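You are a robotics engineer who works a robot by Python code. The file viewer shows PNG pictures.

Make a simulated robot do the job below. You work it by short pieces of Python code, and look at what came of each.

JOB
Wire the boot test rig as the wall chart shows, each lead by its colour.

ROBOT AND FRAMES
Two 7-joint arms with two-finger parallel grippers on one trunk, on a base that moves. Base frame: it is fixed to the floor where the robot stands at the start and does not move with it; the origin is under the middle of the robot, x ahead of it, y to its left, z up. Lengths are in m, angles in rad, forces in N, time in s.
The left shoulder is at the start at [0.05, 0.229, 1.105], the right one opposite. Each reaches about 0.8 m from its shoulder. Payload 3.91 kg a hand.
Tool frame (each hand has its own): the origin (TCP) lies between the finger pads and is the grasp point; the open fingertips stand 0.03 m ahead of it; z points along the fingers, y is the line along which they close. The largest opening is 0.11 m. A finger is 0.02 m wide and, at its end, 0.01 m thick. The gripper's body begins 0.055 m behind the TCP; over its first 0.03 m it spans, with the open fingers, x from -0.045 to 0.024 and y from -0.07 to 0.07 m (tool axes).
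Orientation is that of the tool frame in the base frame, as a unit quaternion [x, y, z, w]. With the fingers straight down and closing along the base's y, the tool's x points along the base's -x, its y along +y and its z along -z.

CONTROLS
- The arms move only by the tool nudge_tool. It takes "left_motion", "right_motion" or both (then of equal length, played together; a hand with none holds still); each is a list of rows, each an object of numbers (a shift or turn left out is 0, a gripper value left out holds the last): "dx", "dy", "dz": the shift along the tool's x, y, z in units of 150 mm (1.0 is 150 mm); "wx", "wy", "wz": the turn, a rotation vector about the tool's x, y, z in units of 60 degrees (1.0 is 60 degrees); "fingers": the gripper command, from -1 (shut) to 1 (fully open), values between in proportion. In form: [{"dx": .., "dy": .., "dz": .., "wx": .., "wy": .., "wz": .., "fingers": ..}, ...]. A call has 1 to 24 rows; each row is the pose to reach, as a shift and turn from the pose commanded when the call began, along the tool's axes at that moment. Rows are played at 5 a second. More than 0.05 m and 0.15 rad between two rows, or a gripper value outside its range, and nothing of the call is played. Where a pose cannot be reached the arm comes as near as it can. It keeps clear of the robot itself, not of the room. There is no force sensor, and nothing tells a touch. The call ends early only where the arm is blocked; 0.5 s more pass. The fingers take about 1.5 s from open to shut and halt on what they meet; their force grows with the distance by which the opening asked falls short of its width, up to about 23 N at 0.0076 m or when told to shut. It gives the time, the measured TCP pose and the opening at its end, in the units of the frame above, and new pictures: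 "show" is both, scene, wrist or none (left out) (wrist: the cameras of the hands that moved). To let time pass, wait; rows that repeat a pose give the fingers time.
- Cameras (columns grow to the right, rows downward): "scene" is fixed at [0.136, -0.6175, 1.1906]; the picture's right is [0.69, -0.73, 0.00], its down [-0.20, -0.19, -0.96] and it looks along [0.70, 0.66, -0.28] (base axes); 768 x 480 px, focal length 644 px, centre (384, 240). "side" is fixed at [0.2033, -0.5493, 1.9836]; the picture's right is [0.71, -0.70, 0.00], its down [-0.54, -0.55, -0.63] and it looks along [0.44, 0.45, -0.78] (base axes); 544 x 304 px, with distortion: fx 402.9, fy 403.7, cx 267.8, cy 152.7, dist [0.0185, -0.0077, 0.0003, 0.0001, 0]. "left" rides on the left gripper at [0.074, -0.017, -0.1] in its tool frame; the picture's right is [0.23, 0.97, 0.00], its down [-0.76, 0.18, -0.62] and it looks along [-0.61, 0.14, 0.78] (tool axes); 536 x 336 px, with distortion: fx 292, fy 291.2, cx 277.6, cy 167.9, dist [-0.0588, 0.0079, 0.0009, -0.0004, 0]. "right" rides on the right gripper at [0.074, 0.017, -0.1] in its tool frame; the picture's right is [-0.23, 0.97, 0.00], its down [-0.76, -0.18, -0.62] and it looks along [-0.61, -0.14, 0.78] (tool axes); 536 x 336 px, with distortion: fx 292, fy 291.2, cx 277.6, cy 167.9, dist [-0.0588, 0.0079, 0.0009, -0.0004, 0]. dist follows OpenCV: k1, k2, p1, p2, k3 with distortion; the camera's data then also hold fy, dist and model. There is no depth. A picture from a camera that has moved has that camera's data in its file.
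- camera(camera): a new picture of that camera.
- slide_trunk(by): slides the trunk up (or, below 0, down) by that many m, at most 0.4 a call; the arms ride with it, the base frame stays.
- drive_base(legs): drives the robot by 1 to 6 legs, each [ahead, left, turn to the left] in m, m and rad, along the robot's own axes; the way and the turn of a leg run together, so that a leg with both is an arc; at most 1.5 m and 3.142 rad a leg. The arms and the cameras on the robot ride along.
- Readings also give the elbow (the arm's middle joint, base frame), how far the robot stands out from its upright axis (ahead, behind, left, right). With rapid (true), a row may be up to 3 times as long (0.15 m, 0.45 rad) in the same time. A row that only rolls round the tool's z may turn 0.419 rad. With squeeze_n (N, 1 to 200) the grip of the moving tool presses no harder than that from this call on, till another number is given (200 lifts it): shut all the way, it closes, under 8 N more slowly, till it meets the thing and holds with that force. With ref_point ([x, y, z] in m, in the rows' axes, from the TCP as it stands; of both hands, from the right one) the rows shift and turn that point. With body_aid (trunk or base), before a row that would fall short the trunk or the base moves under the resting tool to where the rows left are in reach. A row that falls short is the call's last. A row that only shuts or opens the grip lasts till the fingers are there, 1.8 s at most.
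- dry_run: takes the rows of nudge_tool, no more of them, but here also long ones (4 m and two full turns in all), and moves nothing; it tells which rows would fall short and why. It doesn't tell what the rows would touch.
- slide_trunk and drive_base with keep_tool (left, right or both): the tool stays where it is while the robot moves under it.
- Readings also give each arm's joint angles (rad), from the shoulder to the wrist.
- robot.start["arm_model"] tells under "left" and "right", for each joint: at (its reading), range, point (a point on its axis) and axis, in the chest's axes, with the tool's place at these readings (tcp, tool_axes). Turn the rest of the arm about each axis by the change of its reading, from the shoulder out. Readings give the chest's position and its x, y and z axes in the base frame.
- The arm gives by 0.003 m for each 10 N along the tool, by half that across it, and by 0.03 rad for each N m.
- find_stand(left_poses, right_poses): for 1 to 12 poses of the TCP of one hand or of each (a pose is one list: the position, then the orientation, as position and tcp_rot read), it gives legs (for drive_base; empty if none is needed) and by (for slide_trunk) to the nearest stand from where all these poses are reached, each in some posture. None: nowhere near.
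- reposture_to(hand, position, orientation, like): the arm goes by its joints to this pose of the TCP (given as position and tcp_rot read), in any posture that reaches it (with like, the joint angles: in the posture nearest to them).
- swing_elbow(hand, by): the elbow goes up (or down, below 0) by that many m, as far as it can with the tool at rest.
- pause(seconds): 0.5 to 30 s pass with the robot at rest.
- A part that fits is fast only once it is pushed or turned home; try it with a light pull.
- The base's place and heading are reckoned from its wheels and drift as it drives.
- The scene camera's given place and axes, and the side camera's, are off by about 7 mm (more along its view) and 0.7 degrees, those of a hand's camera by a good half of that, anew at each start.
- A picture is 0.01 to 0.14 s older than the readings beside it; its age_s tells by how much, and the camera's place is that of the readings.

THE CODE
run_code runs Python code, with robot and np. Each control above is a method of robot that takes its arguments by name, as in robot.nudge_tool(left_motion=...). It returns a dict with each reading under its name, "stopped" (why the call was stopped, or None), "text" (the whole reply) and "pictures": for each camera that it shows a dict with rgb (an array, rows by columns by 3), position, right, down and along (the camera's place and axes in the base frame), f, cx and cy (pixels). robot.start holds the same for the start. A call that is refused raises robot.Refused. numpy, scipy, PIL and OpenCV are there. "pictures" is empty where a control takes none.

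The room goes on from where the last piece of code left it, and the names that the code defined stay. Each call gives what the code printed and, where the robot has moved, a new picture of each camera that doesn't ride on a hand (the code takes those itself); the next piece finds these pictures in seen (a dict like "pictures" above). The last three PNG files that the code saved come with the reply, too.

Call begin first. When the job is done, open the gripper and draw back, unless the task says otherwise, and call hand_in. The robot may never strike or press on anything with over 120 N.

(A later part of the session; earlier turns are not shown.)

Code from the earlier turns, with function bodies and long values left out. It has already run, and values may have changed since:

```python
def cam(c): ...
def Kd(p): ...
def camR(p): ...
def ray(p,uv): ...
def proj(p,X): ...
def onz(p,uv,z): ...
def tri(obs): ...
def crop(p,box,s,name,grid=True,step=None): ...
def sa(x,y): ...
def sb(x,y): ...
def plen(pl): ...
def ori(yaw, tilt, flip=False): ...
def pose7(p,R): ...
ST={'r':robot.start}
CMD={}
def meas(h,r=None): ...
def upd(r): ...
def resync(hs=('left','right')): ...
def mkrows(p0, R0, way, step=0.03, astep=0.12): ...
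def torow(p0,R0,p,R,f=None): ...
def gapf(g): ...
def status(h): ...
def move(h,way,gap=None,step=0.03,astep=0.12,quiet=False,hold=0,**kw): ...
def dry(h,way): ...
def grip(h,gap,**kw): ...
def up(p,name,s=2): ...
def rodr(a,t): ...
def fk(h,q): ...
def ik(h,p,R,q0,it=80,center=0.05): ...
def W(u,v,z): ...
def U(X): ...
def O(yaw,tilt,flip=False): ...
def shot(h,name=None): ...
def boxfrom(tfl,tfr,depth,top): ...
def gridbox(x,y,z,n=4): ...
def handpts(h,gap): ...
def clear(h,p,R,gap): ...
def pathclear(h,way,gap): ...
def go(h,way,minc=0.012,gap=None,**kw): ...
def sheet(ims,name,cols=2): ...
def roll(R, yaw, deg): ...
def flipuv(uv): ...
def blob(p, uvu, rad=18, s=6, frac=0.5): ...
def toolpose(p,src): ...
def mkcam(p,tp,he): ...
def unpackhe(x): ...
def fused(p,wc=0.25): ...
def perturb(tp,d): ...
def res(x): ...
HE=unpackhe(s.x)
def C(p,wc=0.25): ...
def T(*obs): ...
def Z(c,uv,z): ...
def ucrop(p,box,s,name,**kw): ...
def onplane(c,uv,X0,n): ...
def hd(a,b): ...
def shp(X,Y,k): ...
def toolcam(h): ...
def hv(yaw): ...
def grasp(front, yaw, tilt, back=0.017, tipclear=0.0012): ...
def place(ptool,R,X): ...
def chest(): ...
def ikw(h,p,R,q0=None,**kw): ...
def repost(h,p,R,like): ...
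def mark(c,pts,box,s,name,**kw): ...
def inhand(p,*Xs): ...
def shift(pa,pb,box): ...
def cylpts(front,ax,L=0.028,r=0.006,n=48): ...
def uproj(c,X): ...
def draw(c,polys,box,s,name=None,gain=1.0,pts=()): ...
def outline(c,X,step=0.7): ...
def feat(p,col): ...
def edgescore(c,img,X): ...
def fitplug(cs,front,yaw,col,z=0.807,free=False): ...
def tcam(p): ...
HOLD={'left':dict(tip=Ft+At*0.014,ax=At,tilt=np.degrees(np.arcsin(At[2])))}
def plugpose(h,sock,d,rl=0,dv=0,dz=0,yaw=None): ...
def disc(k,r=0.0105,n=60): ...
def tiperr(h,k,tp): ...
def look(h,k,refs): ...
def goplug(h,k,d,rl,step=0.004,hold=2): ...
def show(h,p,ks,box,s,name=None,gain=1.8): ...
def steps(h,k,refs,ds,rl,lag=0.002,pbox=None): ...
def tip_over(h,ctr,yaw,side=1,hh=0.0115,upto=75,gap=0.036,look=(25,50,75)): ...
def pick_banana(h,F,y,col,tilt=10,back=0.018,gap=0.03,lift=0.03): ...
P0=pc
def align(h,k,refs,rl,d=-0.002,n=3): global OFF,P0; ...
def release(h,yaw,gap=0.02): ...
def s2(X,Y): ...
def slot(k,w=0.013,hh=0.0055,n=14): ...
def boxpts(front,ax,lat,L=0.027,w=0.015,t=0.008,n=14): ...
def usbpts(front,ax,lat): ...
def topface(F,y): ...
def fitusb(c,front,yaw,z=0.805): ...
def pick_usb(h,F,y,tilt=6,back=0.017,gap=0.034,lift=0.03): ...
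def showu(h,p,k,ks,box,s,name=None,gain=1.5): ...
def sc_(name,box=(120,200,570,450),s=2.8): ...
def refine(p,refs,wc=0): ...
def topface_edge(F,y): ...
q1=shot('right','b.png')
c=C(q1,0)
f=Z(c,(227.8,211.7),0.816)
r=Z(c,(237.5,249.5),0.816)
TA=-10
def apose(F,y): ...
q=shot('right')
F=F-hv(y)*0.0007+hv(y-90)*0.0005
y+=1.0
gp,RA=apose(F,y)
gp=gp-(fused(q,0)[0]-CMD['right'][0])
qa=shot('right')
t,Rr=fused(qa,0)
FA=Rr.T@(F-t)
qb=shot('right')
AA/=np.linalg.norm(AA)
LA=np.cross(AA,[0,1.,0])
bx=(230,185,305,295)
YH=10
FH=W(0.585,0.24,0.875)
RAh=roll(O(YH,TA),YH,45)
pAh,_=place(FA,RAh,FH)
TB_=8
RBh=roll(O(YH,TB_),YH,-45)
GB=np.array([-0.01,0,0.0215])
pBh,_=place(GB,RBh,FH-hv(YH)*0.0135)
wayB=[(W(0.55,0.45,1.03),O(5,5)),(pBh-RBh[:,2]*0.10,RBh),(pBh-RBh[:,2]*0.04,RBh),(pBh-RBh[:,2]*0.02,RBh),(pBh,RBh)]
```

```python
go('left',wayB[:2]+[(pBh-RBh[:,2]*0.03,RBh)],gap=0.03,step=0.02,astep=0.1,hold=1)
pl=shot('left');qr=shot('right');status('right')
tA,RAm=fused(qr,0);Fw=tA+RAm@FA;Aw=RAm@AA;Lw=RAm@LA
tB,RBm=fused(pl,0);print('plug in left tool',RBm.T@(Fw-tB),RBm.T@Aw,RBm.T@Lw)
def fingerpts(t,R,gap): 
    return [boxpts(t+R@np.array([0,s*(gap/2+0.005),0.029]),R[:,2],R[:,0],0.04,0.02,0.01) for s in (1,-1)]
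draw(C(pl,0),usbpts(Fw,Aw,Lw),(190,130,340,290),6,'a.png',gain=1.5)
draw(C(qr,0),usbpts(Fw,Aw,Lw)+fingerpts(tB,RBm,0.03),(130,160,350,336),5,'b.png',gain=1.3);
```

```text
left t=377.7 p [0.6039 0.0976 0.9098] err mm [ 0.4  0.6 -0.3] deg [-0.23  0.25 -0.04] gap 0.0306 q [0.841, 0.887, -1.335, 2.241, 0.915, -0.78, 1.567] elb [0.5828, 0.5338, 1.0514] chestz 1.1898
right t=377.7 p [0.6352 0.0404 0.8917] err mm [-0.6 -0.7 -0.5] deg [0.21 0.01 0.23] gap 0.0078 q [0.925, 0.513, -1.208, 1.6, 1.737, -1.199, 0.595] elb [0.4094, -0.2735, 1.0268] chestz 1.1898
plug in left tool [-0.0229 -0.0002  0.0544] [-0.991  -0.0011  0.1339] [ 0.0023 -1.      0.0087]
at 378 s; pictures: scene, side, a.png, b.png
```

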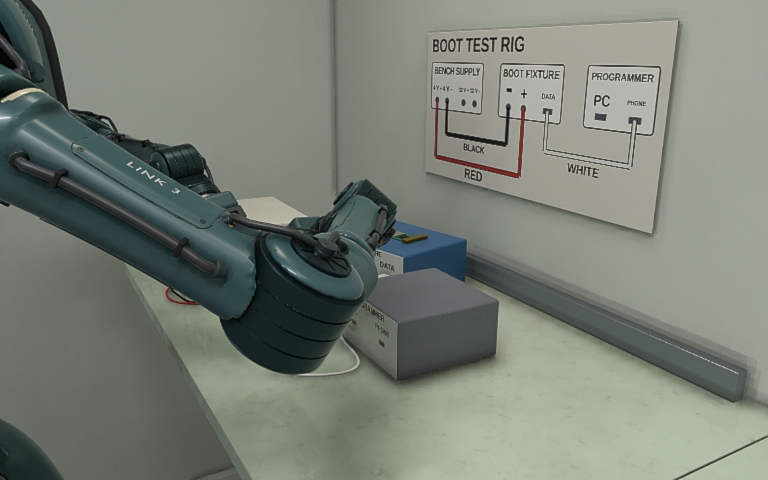

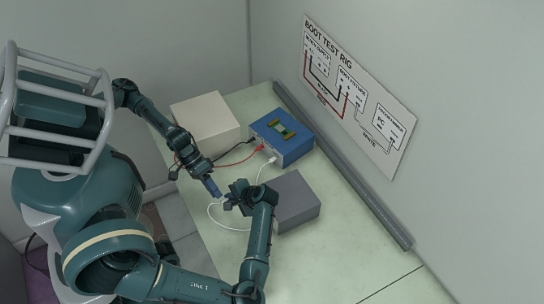

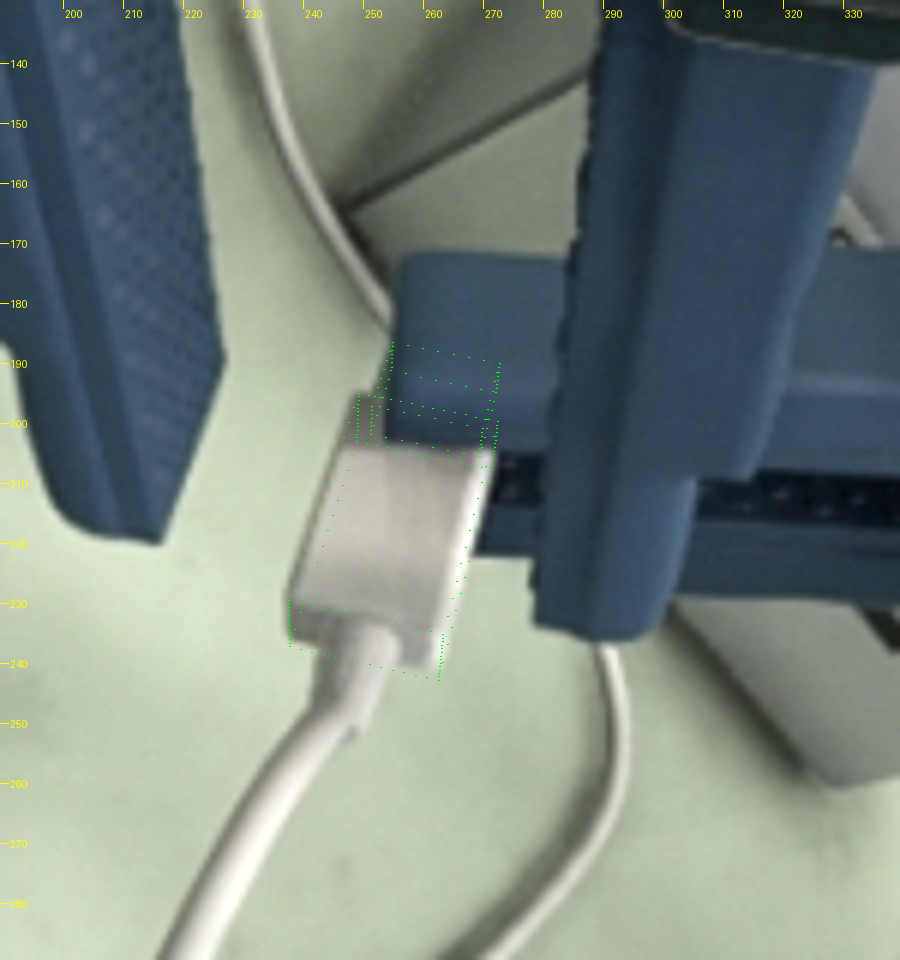

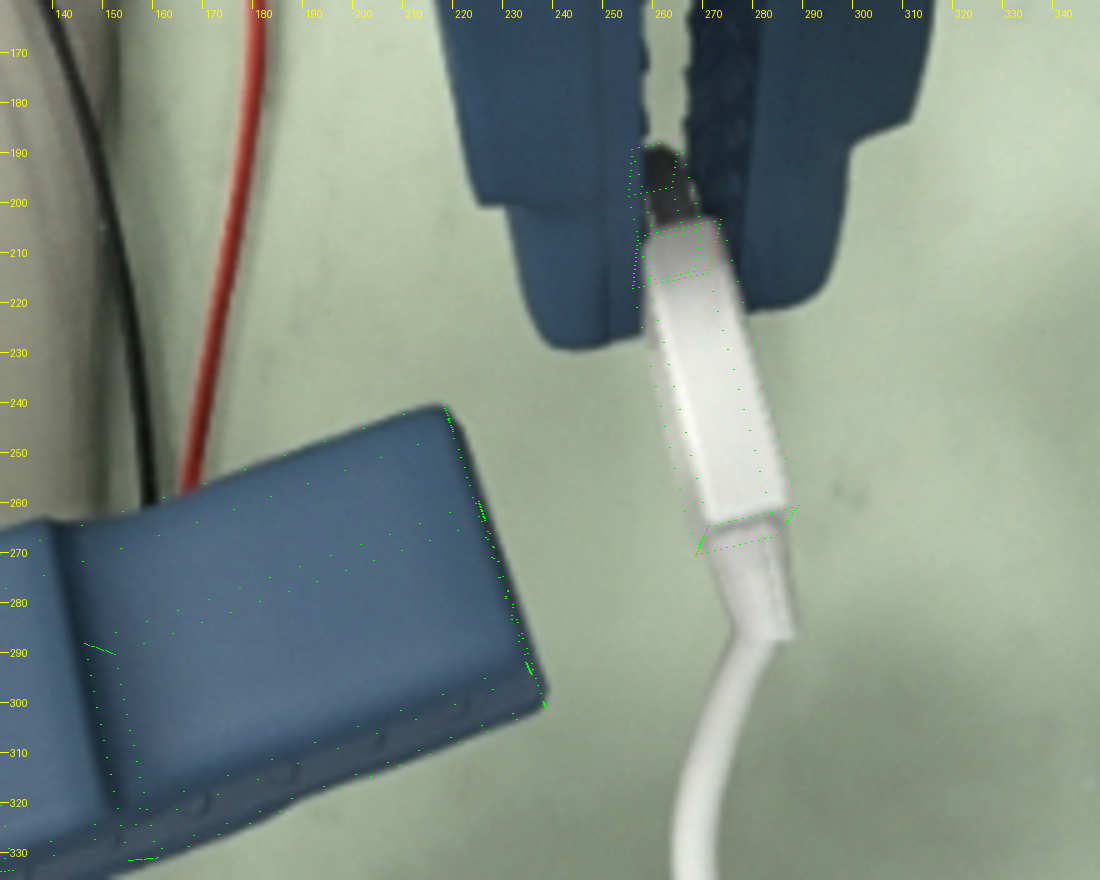

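```python
t,R=CMD['left'];tgt=t+R@np.array([0,0.0005,0.0315])
ok=move('left',[(t+R@np.array([0,0.0005,0.018]),R)],step=0.006,quiet=True) and move('left',[(tgt,R)],step=0.004,hold=1)
pl=shot('left');qr=shot('right')
tA,RAm=fused(qr,0);Fw=tA+RAm@FA;Aw=RAm@AA;Lw=RAm@LA
tB,RBm=fused(pl,0);print('plug in left tool',RBm.T@(Fw-tB),RBm.T@Aw,RBm.T@Lw)
draw(C(pl,0),usbpts(Fw,Aw,Lw),(200,130,320,260),7,'a.png',gain=1.5)
draw(C(qr,0),usbpts(Fw,Aw,Lw)+fingerpts(tB,RBm,0.03),(190,160,350,336),5,'b.png',gain=1.3);
```

```text
left t=380.0 p [0.6065 0.0749 0.8885] err mm [ 1.3 -0.   0.8] deg [-0.23  0.1  -0.1 ] gap 0.0306 q [0.812, 0.798, -1.351, 2.155, 0.857, -0.773, 1.571] elb [0.5901, 0.5095, 1.0334] chestz 1.1897
plug in left tool [-0.0218 -0.0002  0.0233] [-0.9909  0.0008  0.1348] [ 0.0005 -1.      0.0095]
at 380 s; pictures: scene, side, a.png, b.png
```

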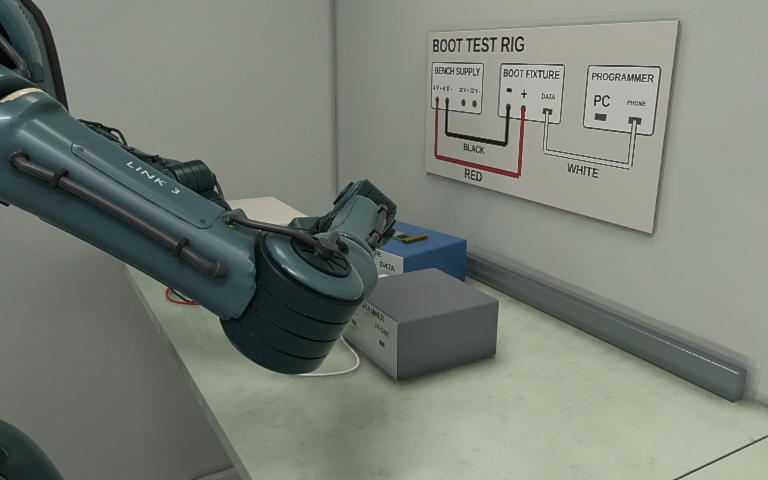

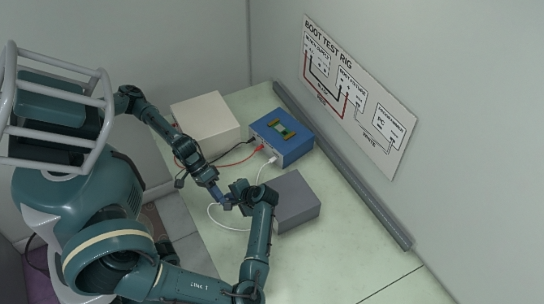

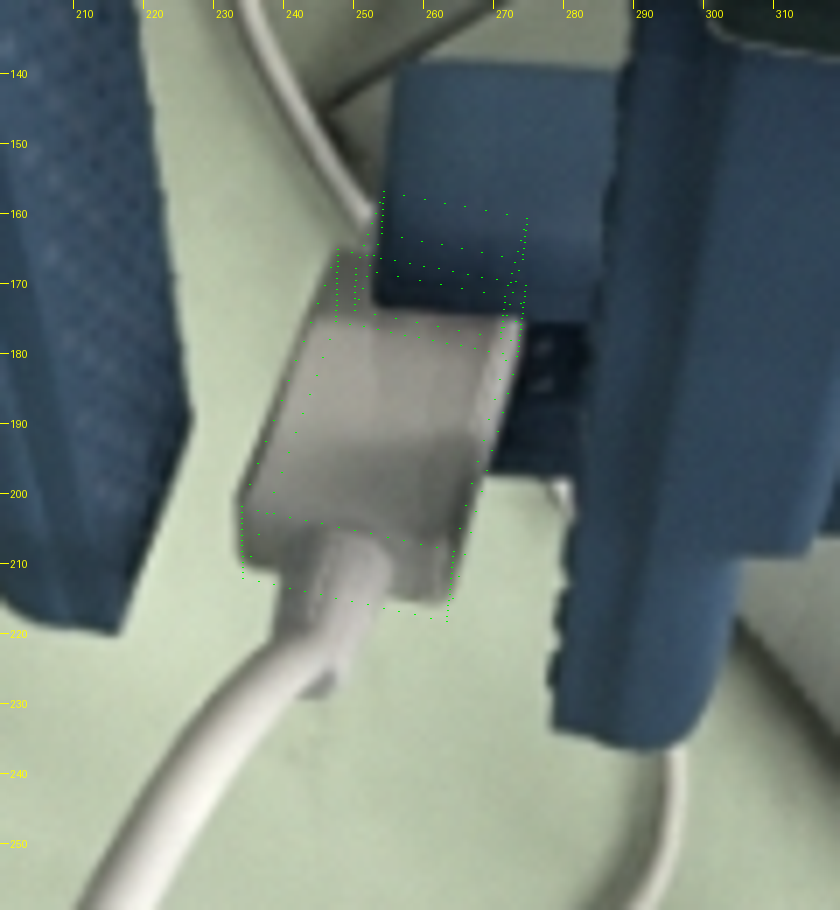

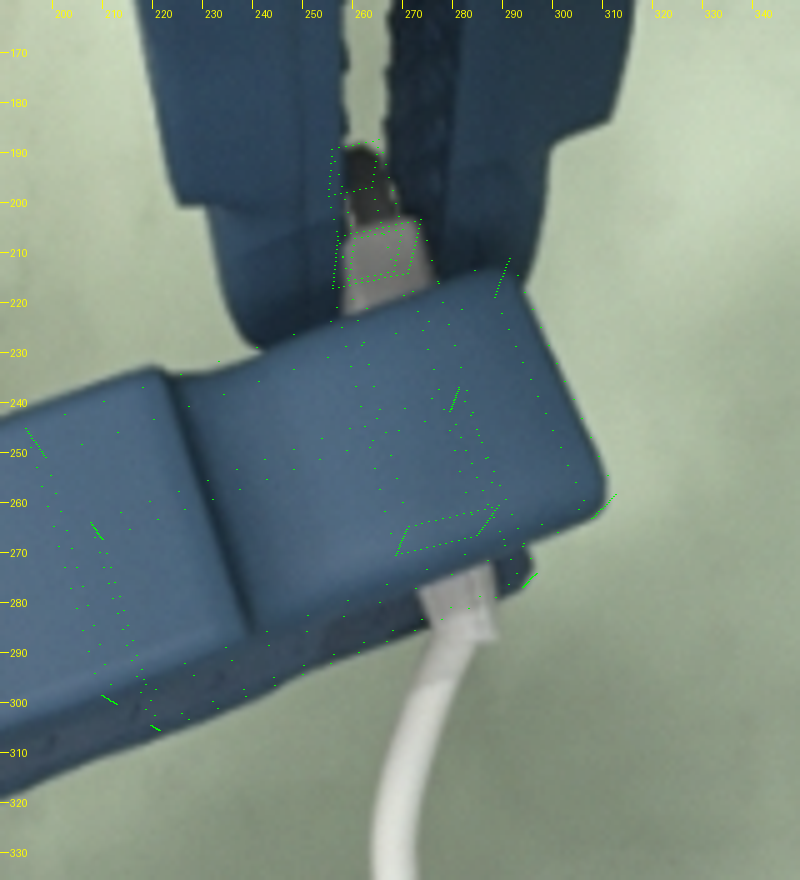

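```python
grip('left',0.0);upd(robot.pause(seconds=0.5));print(ST['r']['left_finger_gap'])
pl1=shot('left')
if 0.012<ST['r']['left_finger_gap']<0.017:
    grip('right',0.03);qr1=shot('right');pl2=shot('left')
    t,R=CMD['right']
    move('right',[(t-R[:,2]*0.025+hv(YH)*0.004,R)],step=0.006,quiet=True,hold=1)
    qr2=shot('right');pl3=shot('left');status('left')
    sheet([np.array(ucrop(q,(215,140,305,250),6,None,step=10)) for q in (pl1,pl3)],'a.png')
    ucrop(qr2,(200,170,350,320),6,'b.png')
```

```text
left t=380.8 p [0.6065 0.075  0.8884] err mm [1.3 0.1 0.7] deg [-0.13  0.09 -0.09] gap 0.0149 q [0.812, 0.798, -1.351, 2.155, 0.857, -0.773, 1.573] elb [0.5895, 0.5127, 1.0339] chestz 1.1897
0.0149
right t=382.1 p [0.6351 0.0403 0.8918] err mm [-0.7 -0.8 -0.4] deg [0.21 0.12 0.27] gap 0.0304 q [0.925, 0.513, -1.208, 1.6, 1.737, -1.201, 0.595] elb [0.4104, -0.2708, 1.0283] chestz 1.1897
left t=383.7 p [0.6065 0.0749 0.8885] err mm [ 1.3 -0.   0.8] deg [-0.23  0.25 -0.04] gap 0.0149 q [0.812, 0.798, -1.351, 2.155, 0.857, -0.773, 1.571] elb [0.5892, 0.5124, 1.0331] chestz 1.1897
at 384 s; pictures: scene, side, a.png, b.png
```

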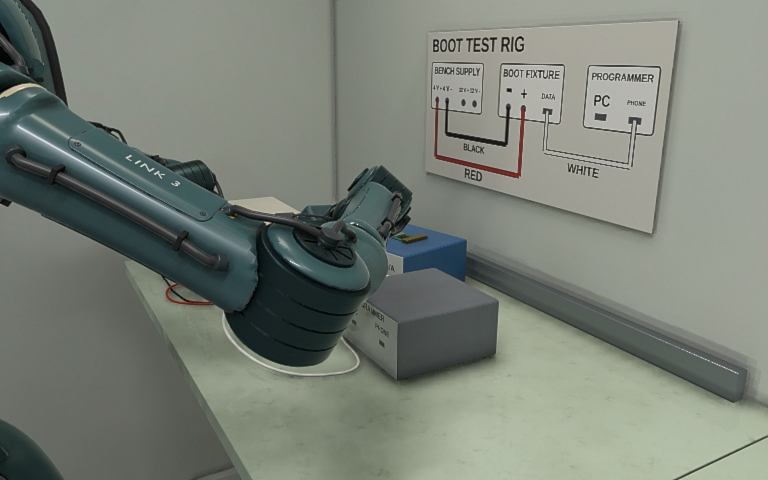

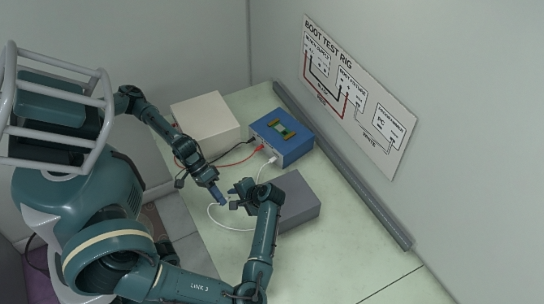

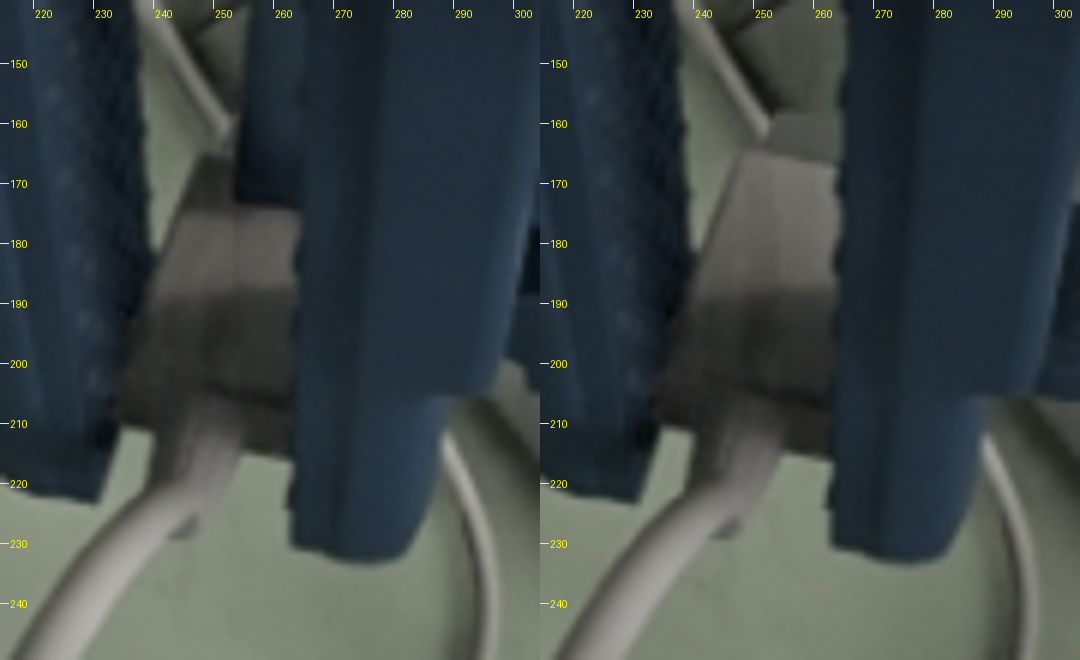

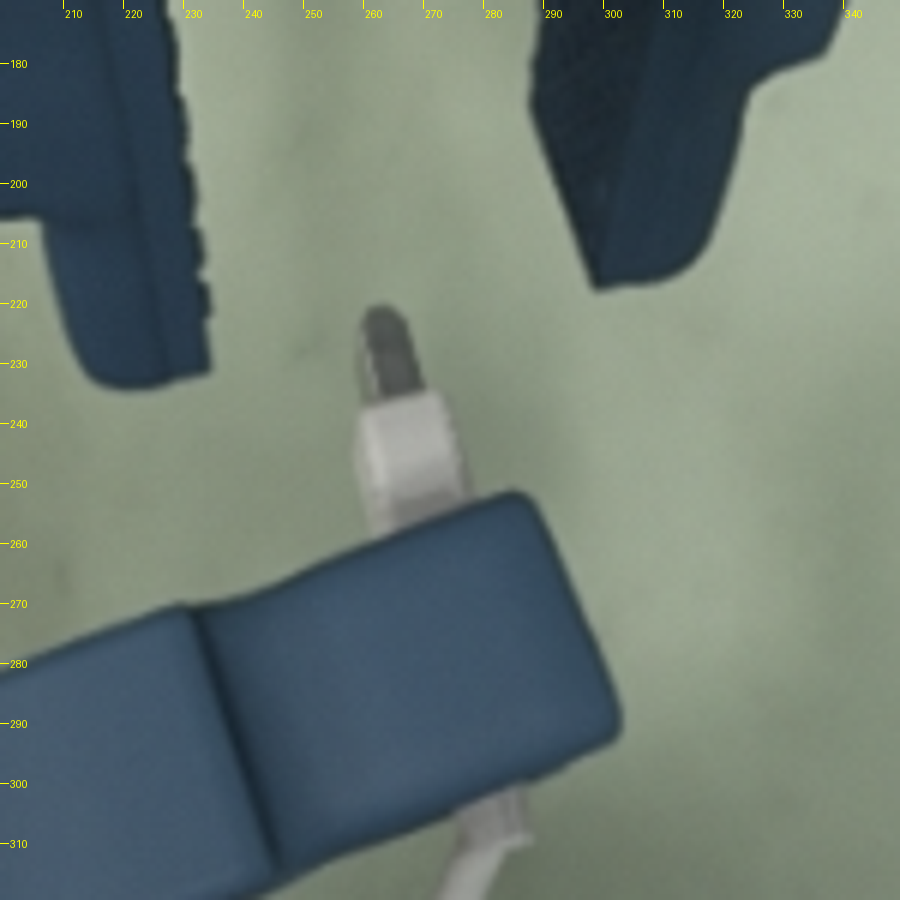

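```python
TL=0.0083
def usbpts(front,ax,lat): return [boxpts(front,ax,lat,0.027,0.0153,0.0076),boxpts(front+ax*TL,ax,lat,TL,0.012,0.0045,10)]
Ft=np.array([-0.0222,-0.0002,0.0233]);At=np.array([-0.991,0,0.1345]);At/=np.linalg.norm(At)
tB,RBm=fused(pl3,0)
draw(tcam(pl3),usbpts(Ft,At,np.array([0,1.,0])),(225,148,285,235),11,'a.png',gain=2.2)
draw(C(qr2,0),usbpts(tB+RBm@Ft,RBm@At,RBm[:,1])+fingerpts(tB,RBm,0.0165),(240,210,315,320),10,'b.png',gain=1.4);
```

```text
at 384 s; pictures: a.png, b.png
```

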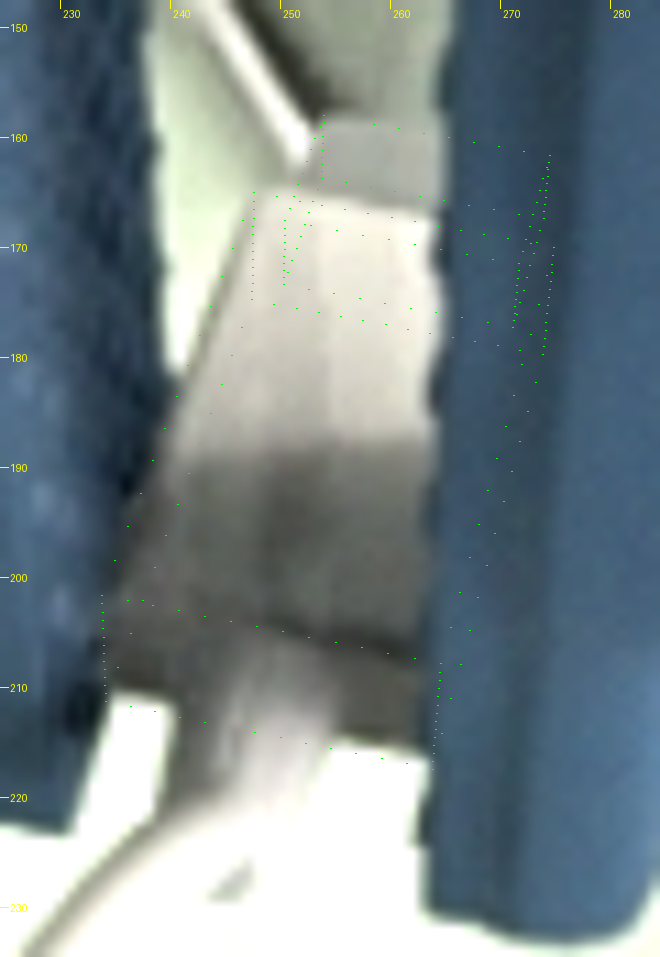

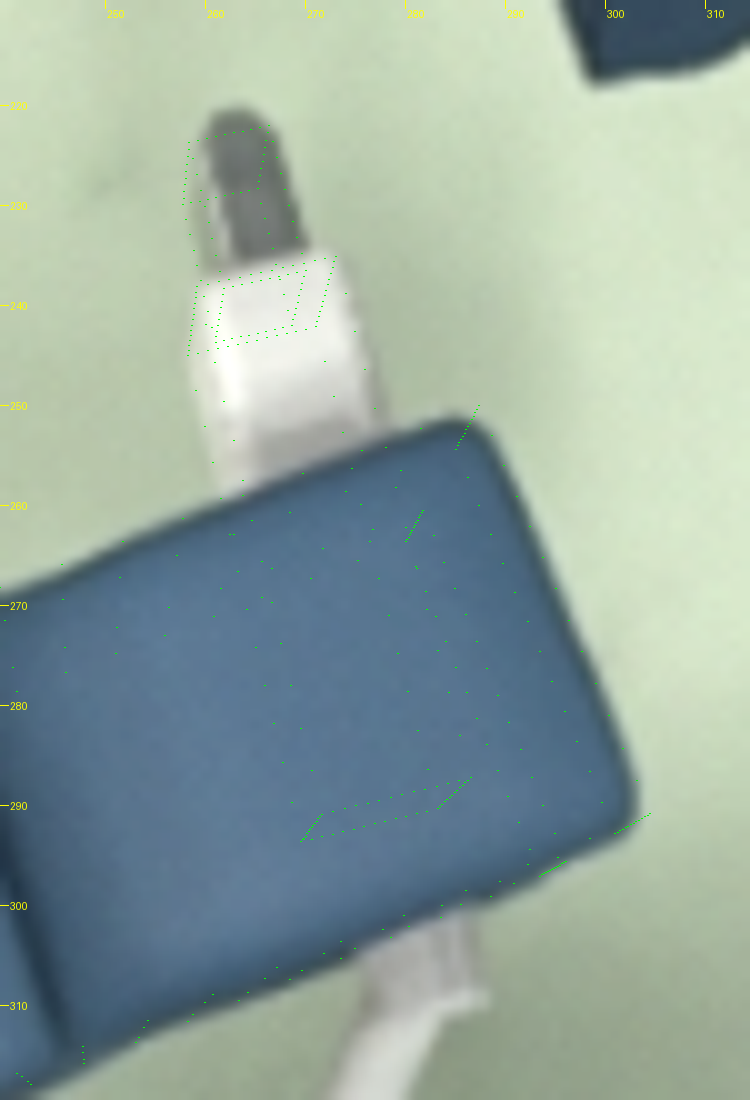

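```python
TL=0.009;Ft=np.array([-0.0226,-0.0003,0.0236]);HOLD['left']=dict(tip=Ft+TL*At,ax=At,tilt=np.degrees(np.arcsin(At[2])))
CMD['left']=fused(pl3,0)
t,R=CMD['right']
go('right',[(t-R[:,2]*0.07,R),(W(0.58,0.02,1.02),O(10,0)),(W(0.58,-0.20,1.12),O(0,0))],step=0.02,minc=0.008)
OFF=np.zeros(3)
way=[plugpose('left','phone',-0.085,0,0.10,0.035,yaw=5),plugpose('left','phone',-0.04,0,0.01,0.01),plugpose('left','phone',-0.008,0)]
print(pathclear('left',way,0.015),clear('left',*plugpose('left','phone',0.009,0),0.025),ikw('left',*plugpose('left','phone',0.015,0))[:3])
go('left',way,step=0.012,astep=0.1,hold=2,minc=0.006)
p,e=look('left','phone',[]);PBOX=(236,196,260,222);print(shift(pl3,p,PBOX))
def showu(h,p,k,ks,box,s,name=None,gain=1.5):
    t,R=p['tp'];H=HOLD[h]
    return draw(mkcam(p,p['tp'],HE[h]),[slot(j,0.0135,0.006) for j in [k]+ks]+usbpts(t+R@(H['tip']-TL*H['ax']),R@H['ax'],R[:,1]),box,s,name,gain=gain)
showu('left',p,'phone',['pc'],(110,100,320,250),6,'a.png');
```

```text
right t=389.6 p [ 0.4933 -0.3628  1.1181] err mm [-2.9 -2.  -1.9] deg [ 0.57 -0.08  0.2 ] gap 0.0304 q [1.415, 1.375, -1.014, 1.815, 1.651, -1.967, 0.447] elb [0.2156, -0.384, 1.1889] chestz 1.1904
{'fing': (0.0285, 'table'), 'body': (0.0375, 'prg'), 'cam': (0.1251, 'prg')} {'fing': (0.0116, 'prg'), 'body': (0.0356, 'prg'), 'cam': (0.11, 'prg')} (array([ 1.1668, -0.1407, -1.4747,  1.0936,  1.0188, -1.4743,  1.2383]), np.float64(2.731080349415494e-16), np.float64(0.26076720451884244))
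left t=394.5 p [ 0.6503 -0.0758  0.8613] err mm [1.8 2.  0.7] deg [-0.06 -0.26  0.09] gap 0.0149 q [1.178, -0.101, -1.522, 1.222, 1.038, -1.487, 1.337] elb [0.6206, 0.2306, 1.072] chestz 1.1897
  tip(mm: depth,left,up) [-6.71  2.01  0.59] ang [0.1 0.2] visual corr [0. 0. 0.] gap 0.0149
[-0.98 -0.02]
at 395 s; pictures: scene, side, a.png
```

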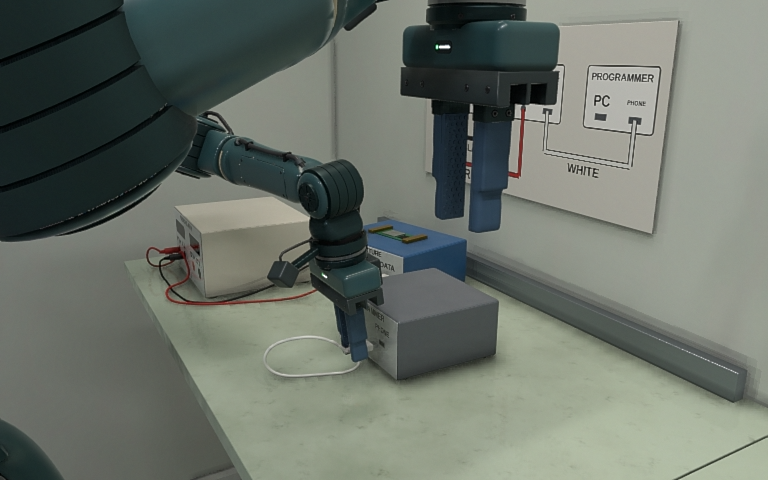

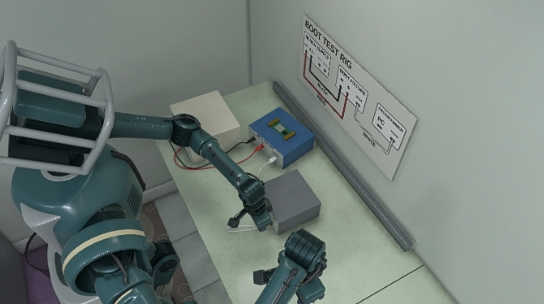

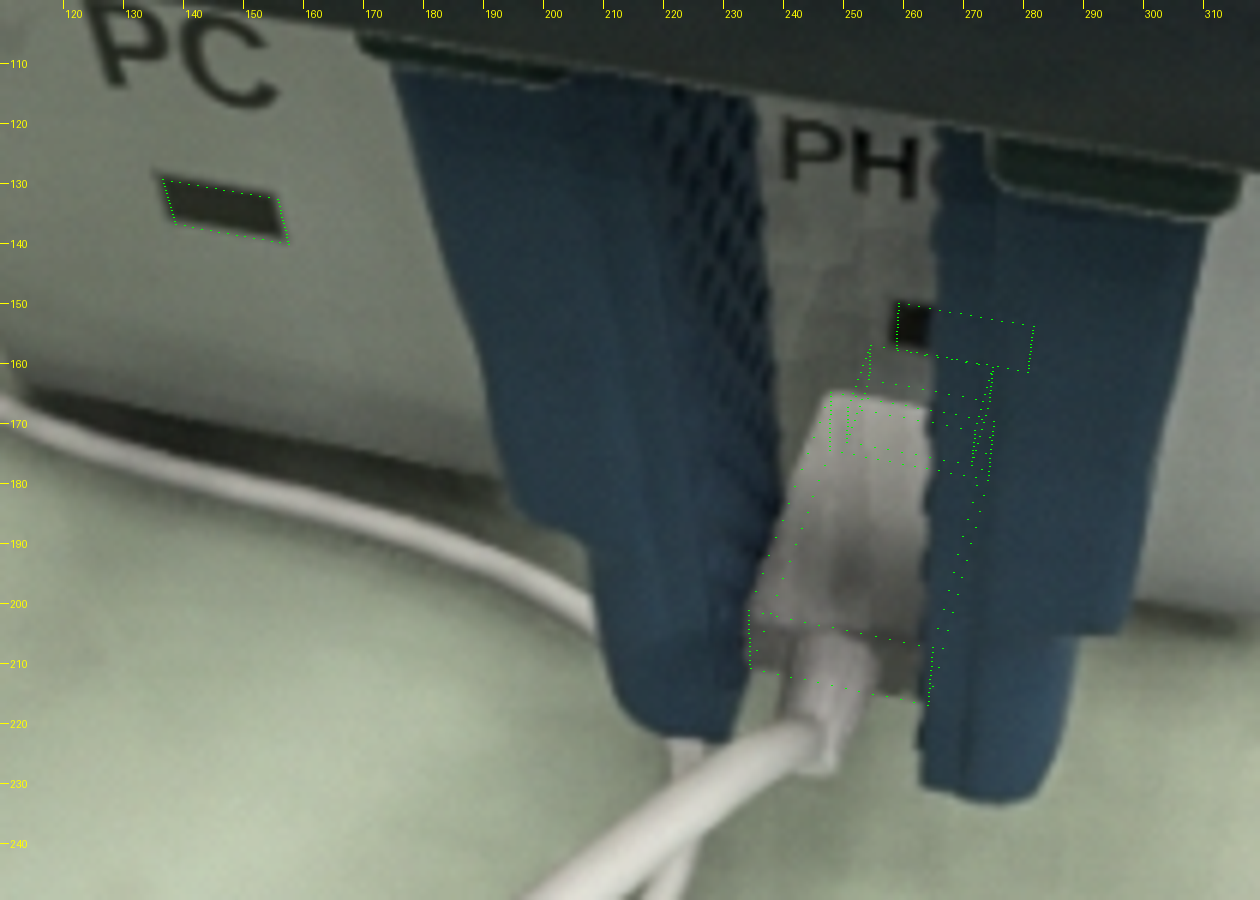

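```python
p,e=align('left','phone',['pc'],0,d=-0.0025,n=4)
bx=(228,135,288,230)
ia=showu('left',p,'phone',[],bx,8)
p,e=steps('left','phone',['pc'],[-0.001,0.0005,0.002,0.0035,0.005],0,lag=0.0028)
sheet([ia,showu('left',p,'phone',[],bx,8)],'a.png')
```

```text
tip(mm: depth,left,up) [-6.83  1.56  0.06] ang [0.1 0.2] visual corr [-0.11 -0.44 -0.52] gap 0.0149
  tip(mm: depth,left,up) [-2.67 -0.92 -0.42] ang [0.1 0.2] visual corr [-0.21  0.16 -0.09] gap 0.0149
  tip(mm: depth,left,up) [-2.87 -1.03 -0.49] ang [0.1 0.2] visual corr [-0.23  0.17 -0.1 ] gap 0.0149
  tip(mm: depth,left,up) [-3.79 -0.17  1.09] ang [0.1 0.2] visual corr [-0.45  0.18 -0.34] gap 0.0149
  tip(mm: depth,left,up) [-3.59  0.05 -0.14] ang [0.1 0.2] visual corr [-0.83  0.04 -0.89] gap 0.0149
d -1.0  tip(mm: depth,left,up) [-3.12 -0.79  0.15] ang [0.1 0.2] visual corr [-0.84 -0.18 -1.1 ] gap 0.0149
     slip px [0.02 0.02]
d 0.5  tip(mm: depth,left,up) [ 0.01  0.42 -0.37] ang [0.1 0.2] visual corr [-0.06 -0.42 -0.44] gap 0.0149
     slip px [-0.04 -0.01]
d 2.0  tip(mm: depth,left,up) [ 0.65 -0.01 -0.21] ang [0.1 0.2] visual corr [-0.36 -0.25 -0.61] gap 0.0149
     slip px [-0.01  0.01]
d 3.5  tip(mm: depth,left,up) [ 2.01  0.25 -0.43] ang [0.2 0.1] visual corr [-0.06  0.34  0.25] gap 0.0149
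     slip px [0.01 0.05]
d 5.0  tip(mm: depth,left,up) [ 2.08 -0.17 -0.05] ang [0.2 0. ] visual corr [-0.04  0.53  0.43] gap 0.0149
     slip px [0.02 0.01]
halt
at 400 s; pictures: scene, side, a.png
```

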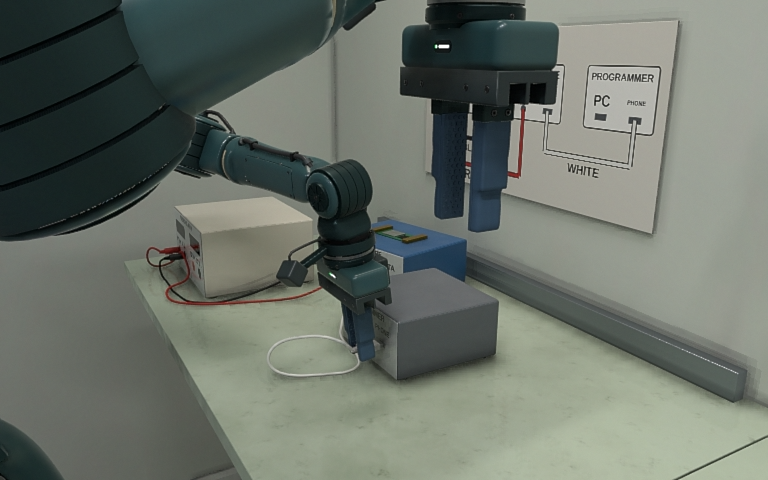

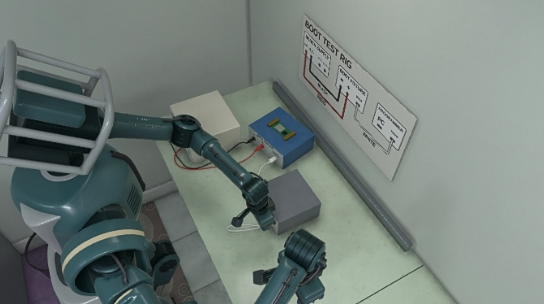

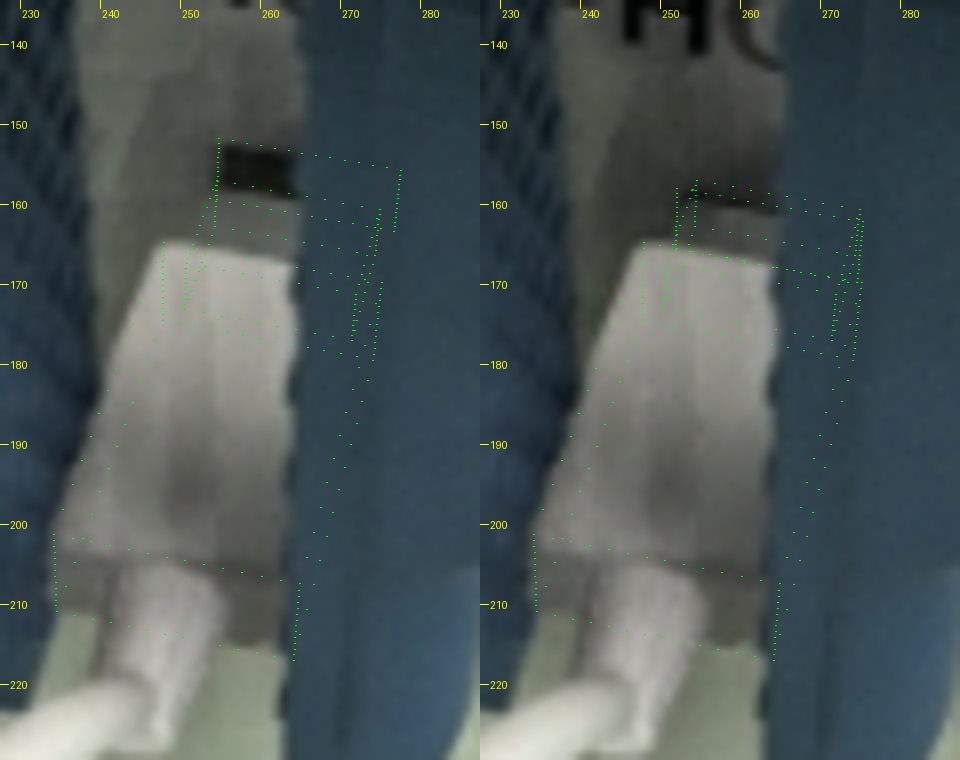

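```python
p,e=steps('left','phone',['pc'],[0.0065,0.008,0.0095,0.011,0.0125,0.014],0,lag=0.0058)
showu('left',p,'phone',['pc'],(110,100,320,250),6,'a.png');crop(cam('scene'),(320,280,420,380),8,'b.png')
```

```text
d 6.5  tip(mm: depth,left,up) [ 3.15 -0.17 -0.23] ang [ 0.2 -0.2] visual corr [ 0.21 -0.53 -0.25] gap 0.0149
     slip px [0.02 0.05]
d 8.0  tip(mm: depth,left,up) [ 3.65 -0.18 -0.4 ] ang [ 0.2 -0.3] visual corr [ 0.51 -0.68 -0.08] gap 0.0149
     slip px [-0.01  0.07]
d 9.5  tip(mm: depth,left,up) [ 4.5  -0.04 -0.65] ang [ 0.2 -0.3] visual corr [ 0.17 -0.28 -0.08] gap 0.0149
     slip px [-0.03  0.04]
d 11.0  tip(mm: depth,left,up) [ 4.69 -0.36 -0.35] ang [ 0.1 -0.4] visual corr [-0.65 -0.08 -0.74] gap 0.0149
     slip px [-0.02  0.08]
halt
at 402 s; pictures: scene, side, a.png, b.png
```

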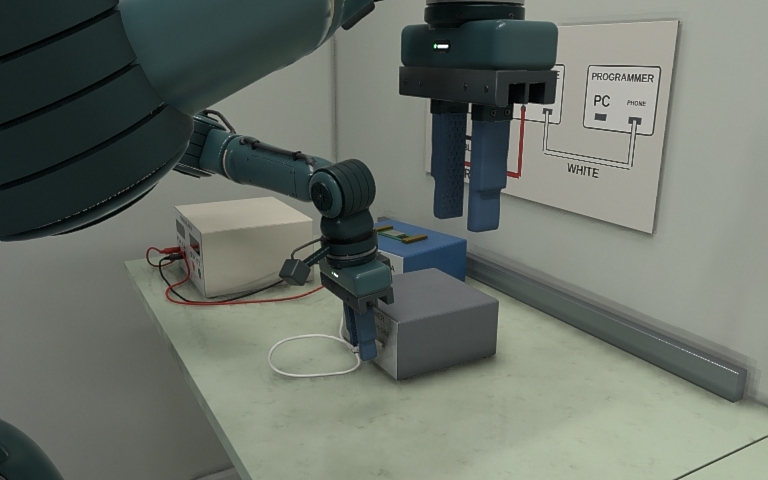

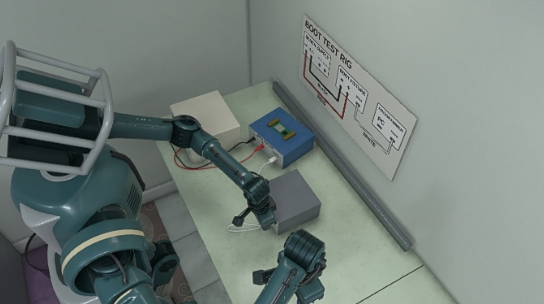

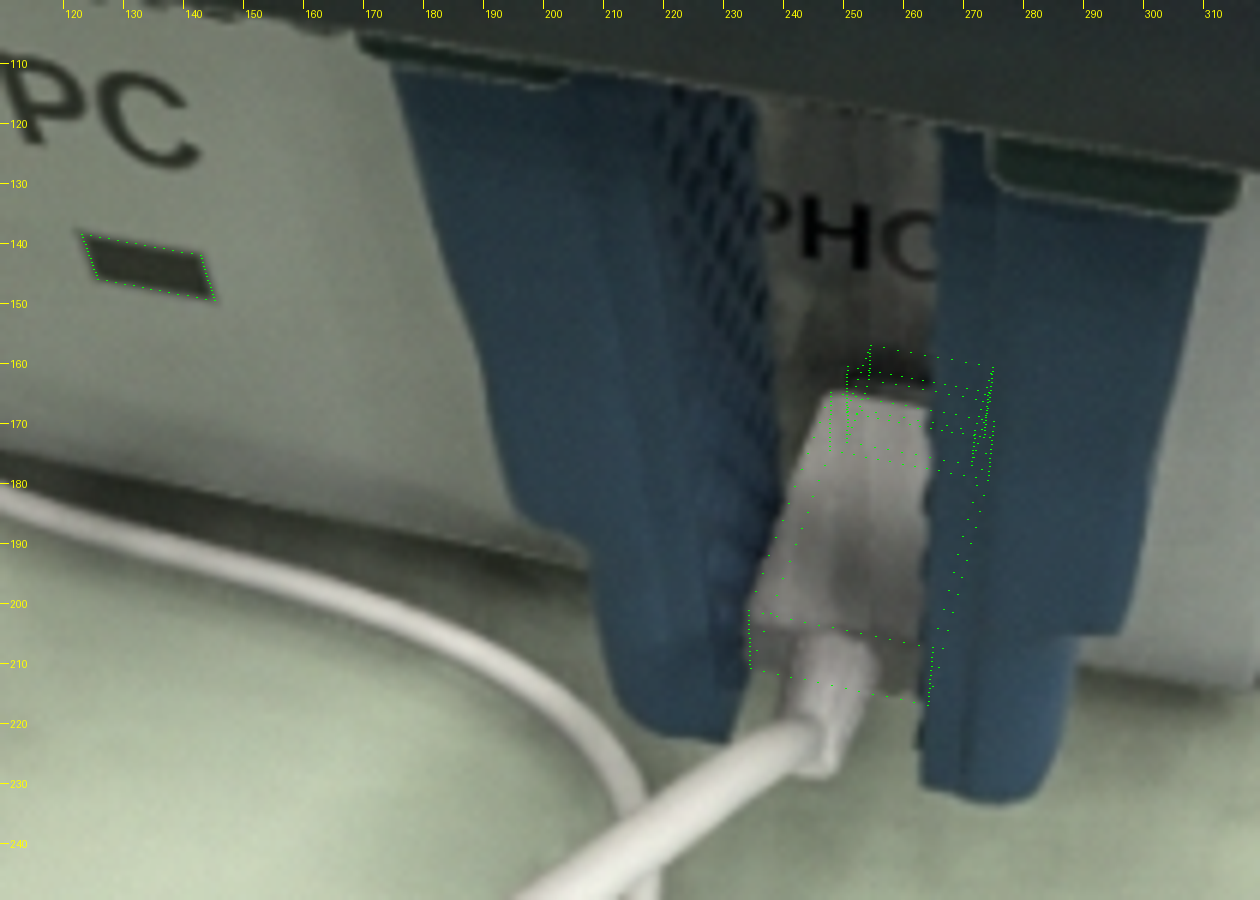

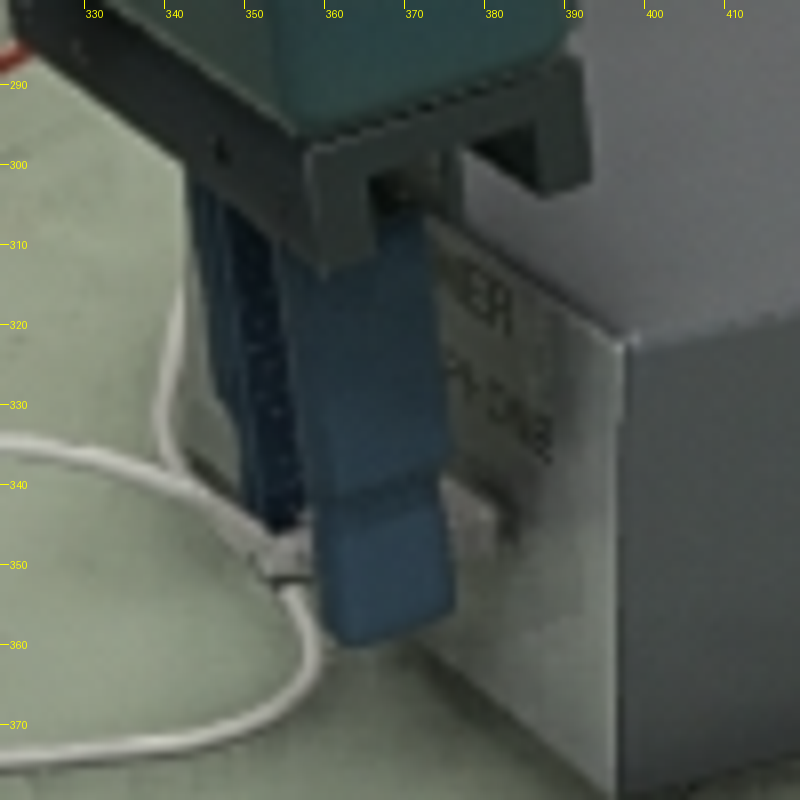

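```python
pS=p;TB=(112,108,150,150)
for d in (0.012,0.013,0.014):
    goplug('left','phone',d,0,step=0.002,hold=2);p,e=look('left','phone',['pc']);sl=shift(P0,p,PBOX);print(d,'panel shift',shift(pS,p,TB),'slip',sl)
    if d-e[0]>0.0078 or np.abs(sl).max()>1: break
showu('left',p,'phone',['pc'],(110,100,320,250),6,'a.png');crop(cam('scene'),(320,280,420,380),8,'b.png')
```

```text
tip(mm: depth,left,up) [ 4.92 -0.37 -0.35] ang [ 0.1 -0.5] visual corr [-0.63 -0.07 -0.7 ] gap 0.0149
0.012 panel shift [-0.27  0.28] slip [-0.07  0.25]
  tip(mm: depth,left,up) [ 6.65 -0.89  0.17] ang [ 0.2 -0.4] visual corr [-0.27 -0.48 -0.71] gap 0.0149
0.013 panel shift [-2.36  2.48] slip [-0.01  0.14]
  tip(mm: depth,left,up) [ 8.56 -0.41 -0.31] ang [ 0.1 -0.4] visual corr [-0.14 -0.43 -0.52] gap 0.0149
0.014 panel shift [-3.81  3.83] slip [-0.01  0.15]
at 404 s; pictures: scene, side, a.png, b.png
```

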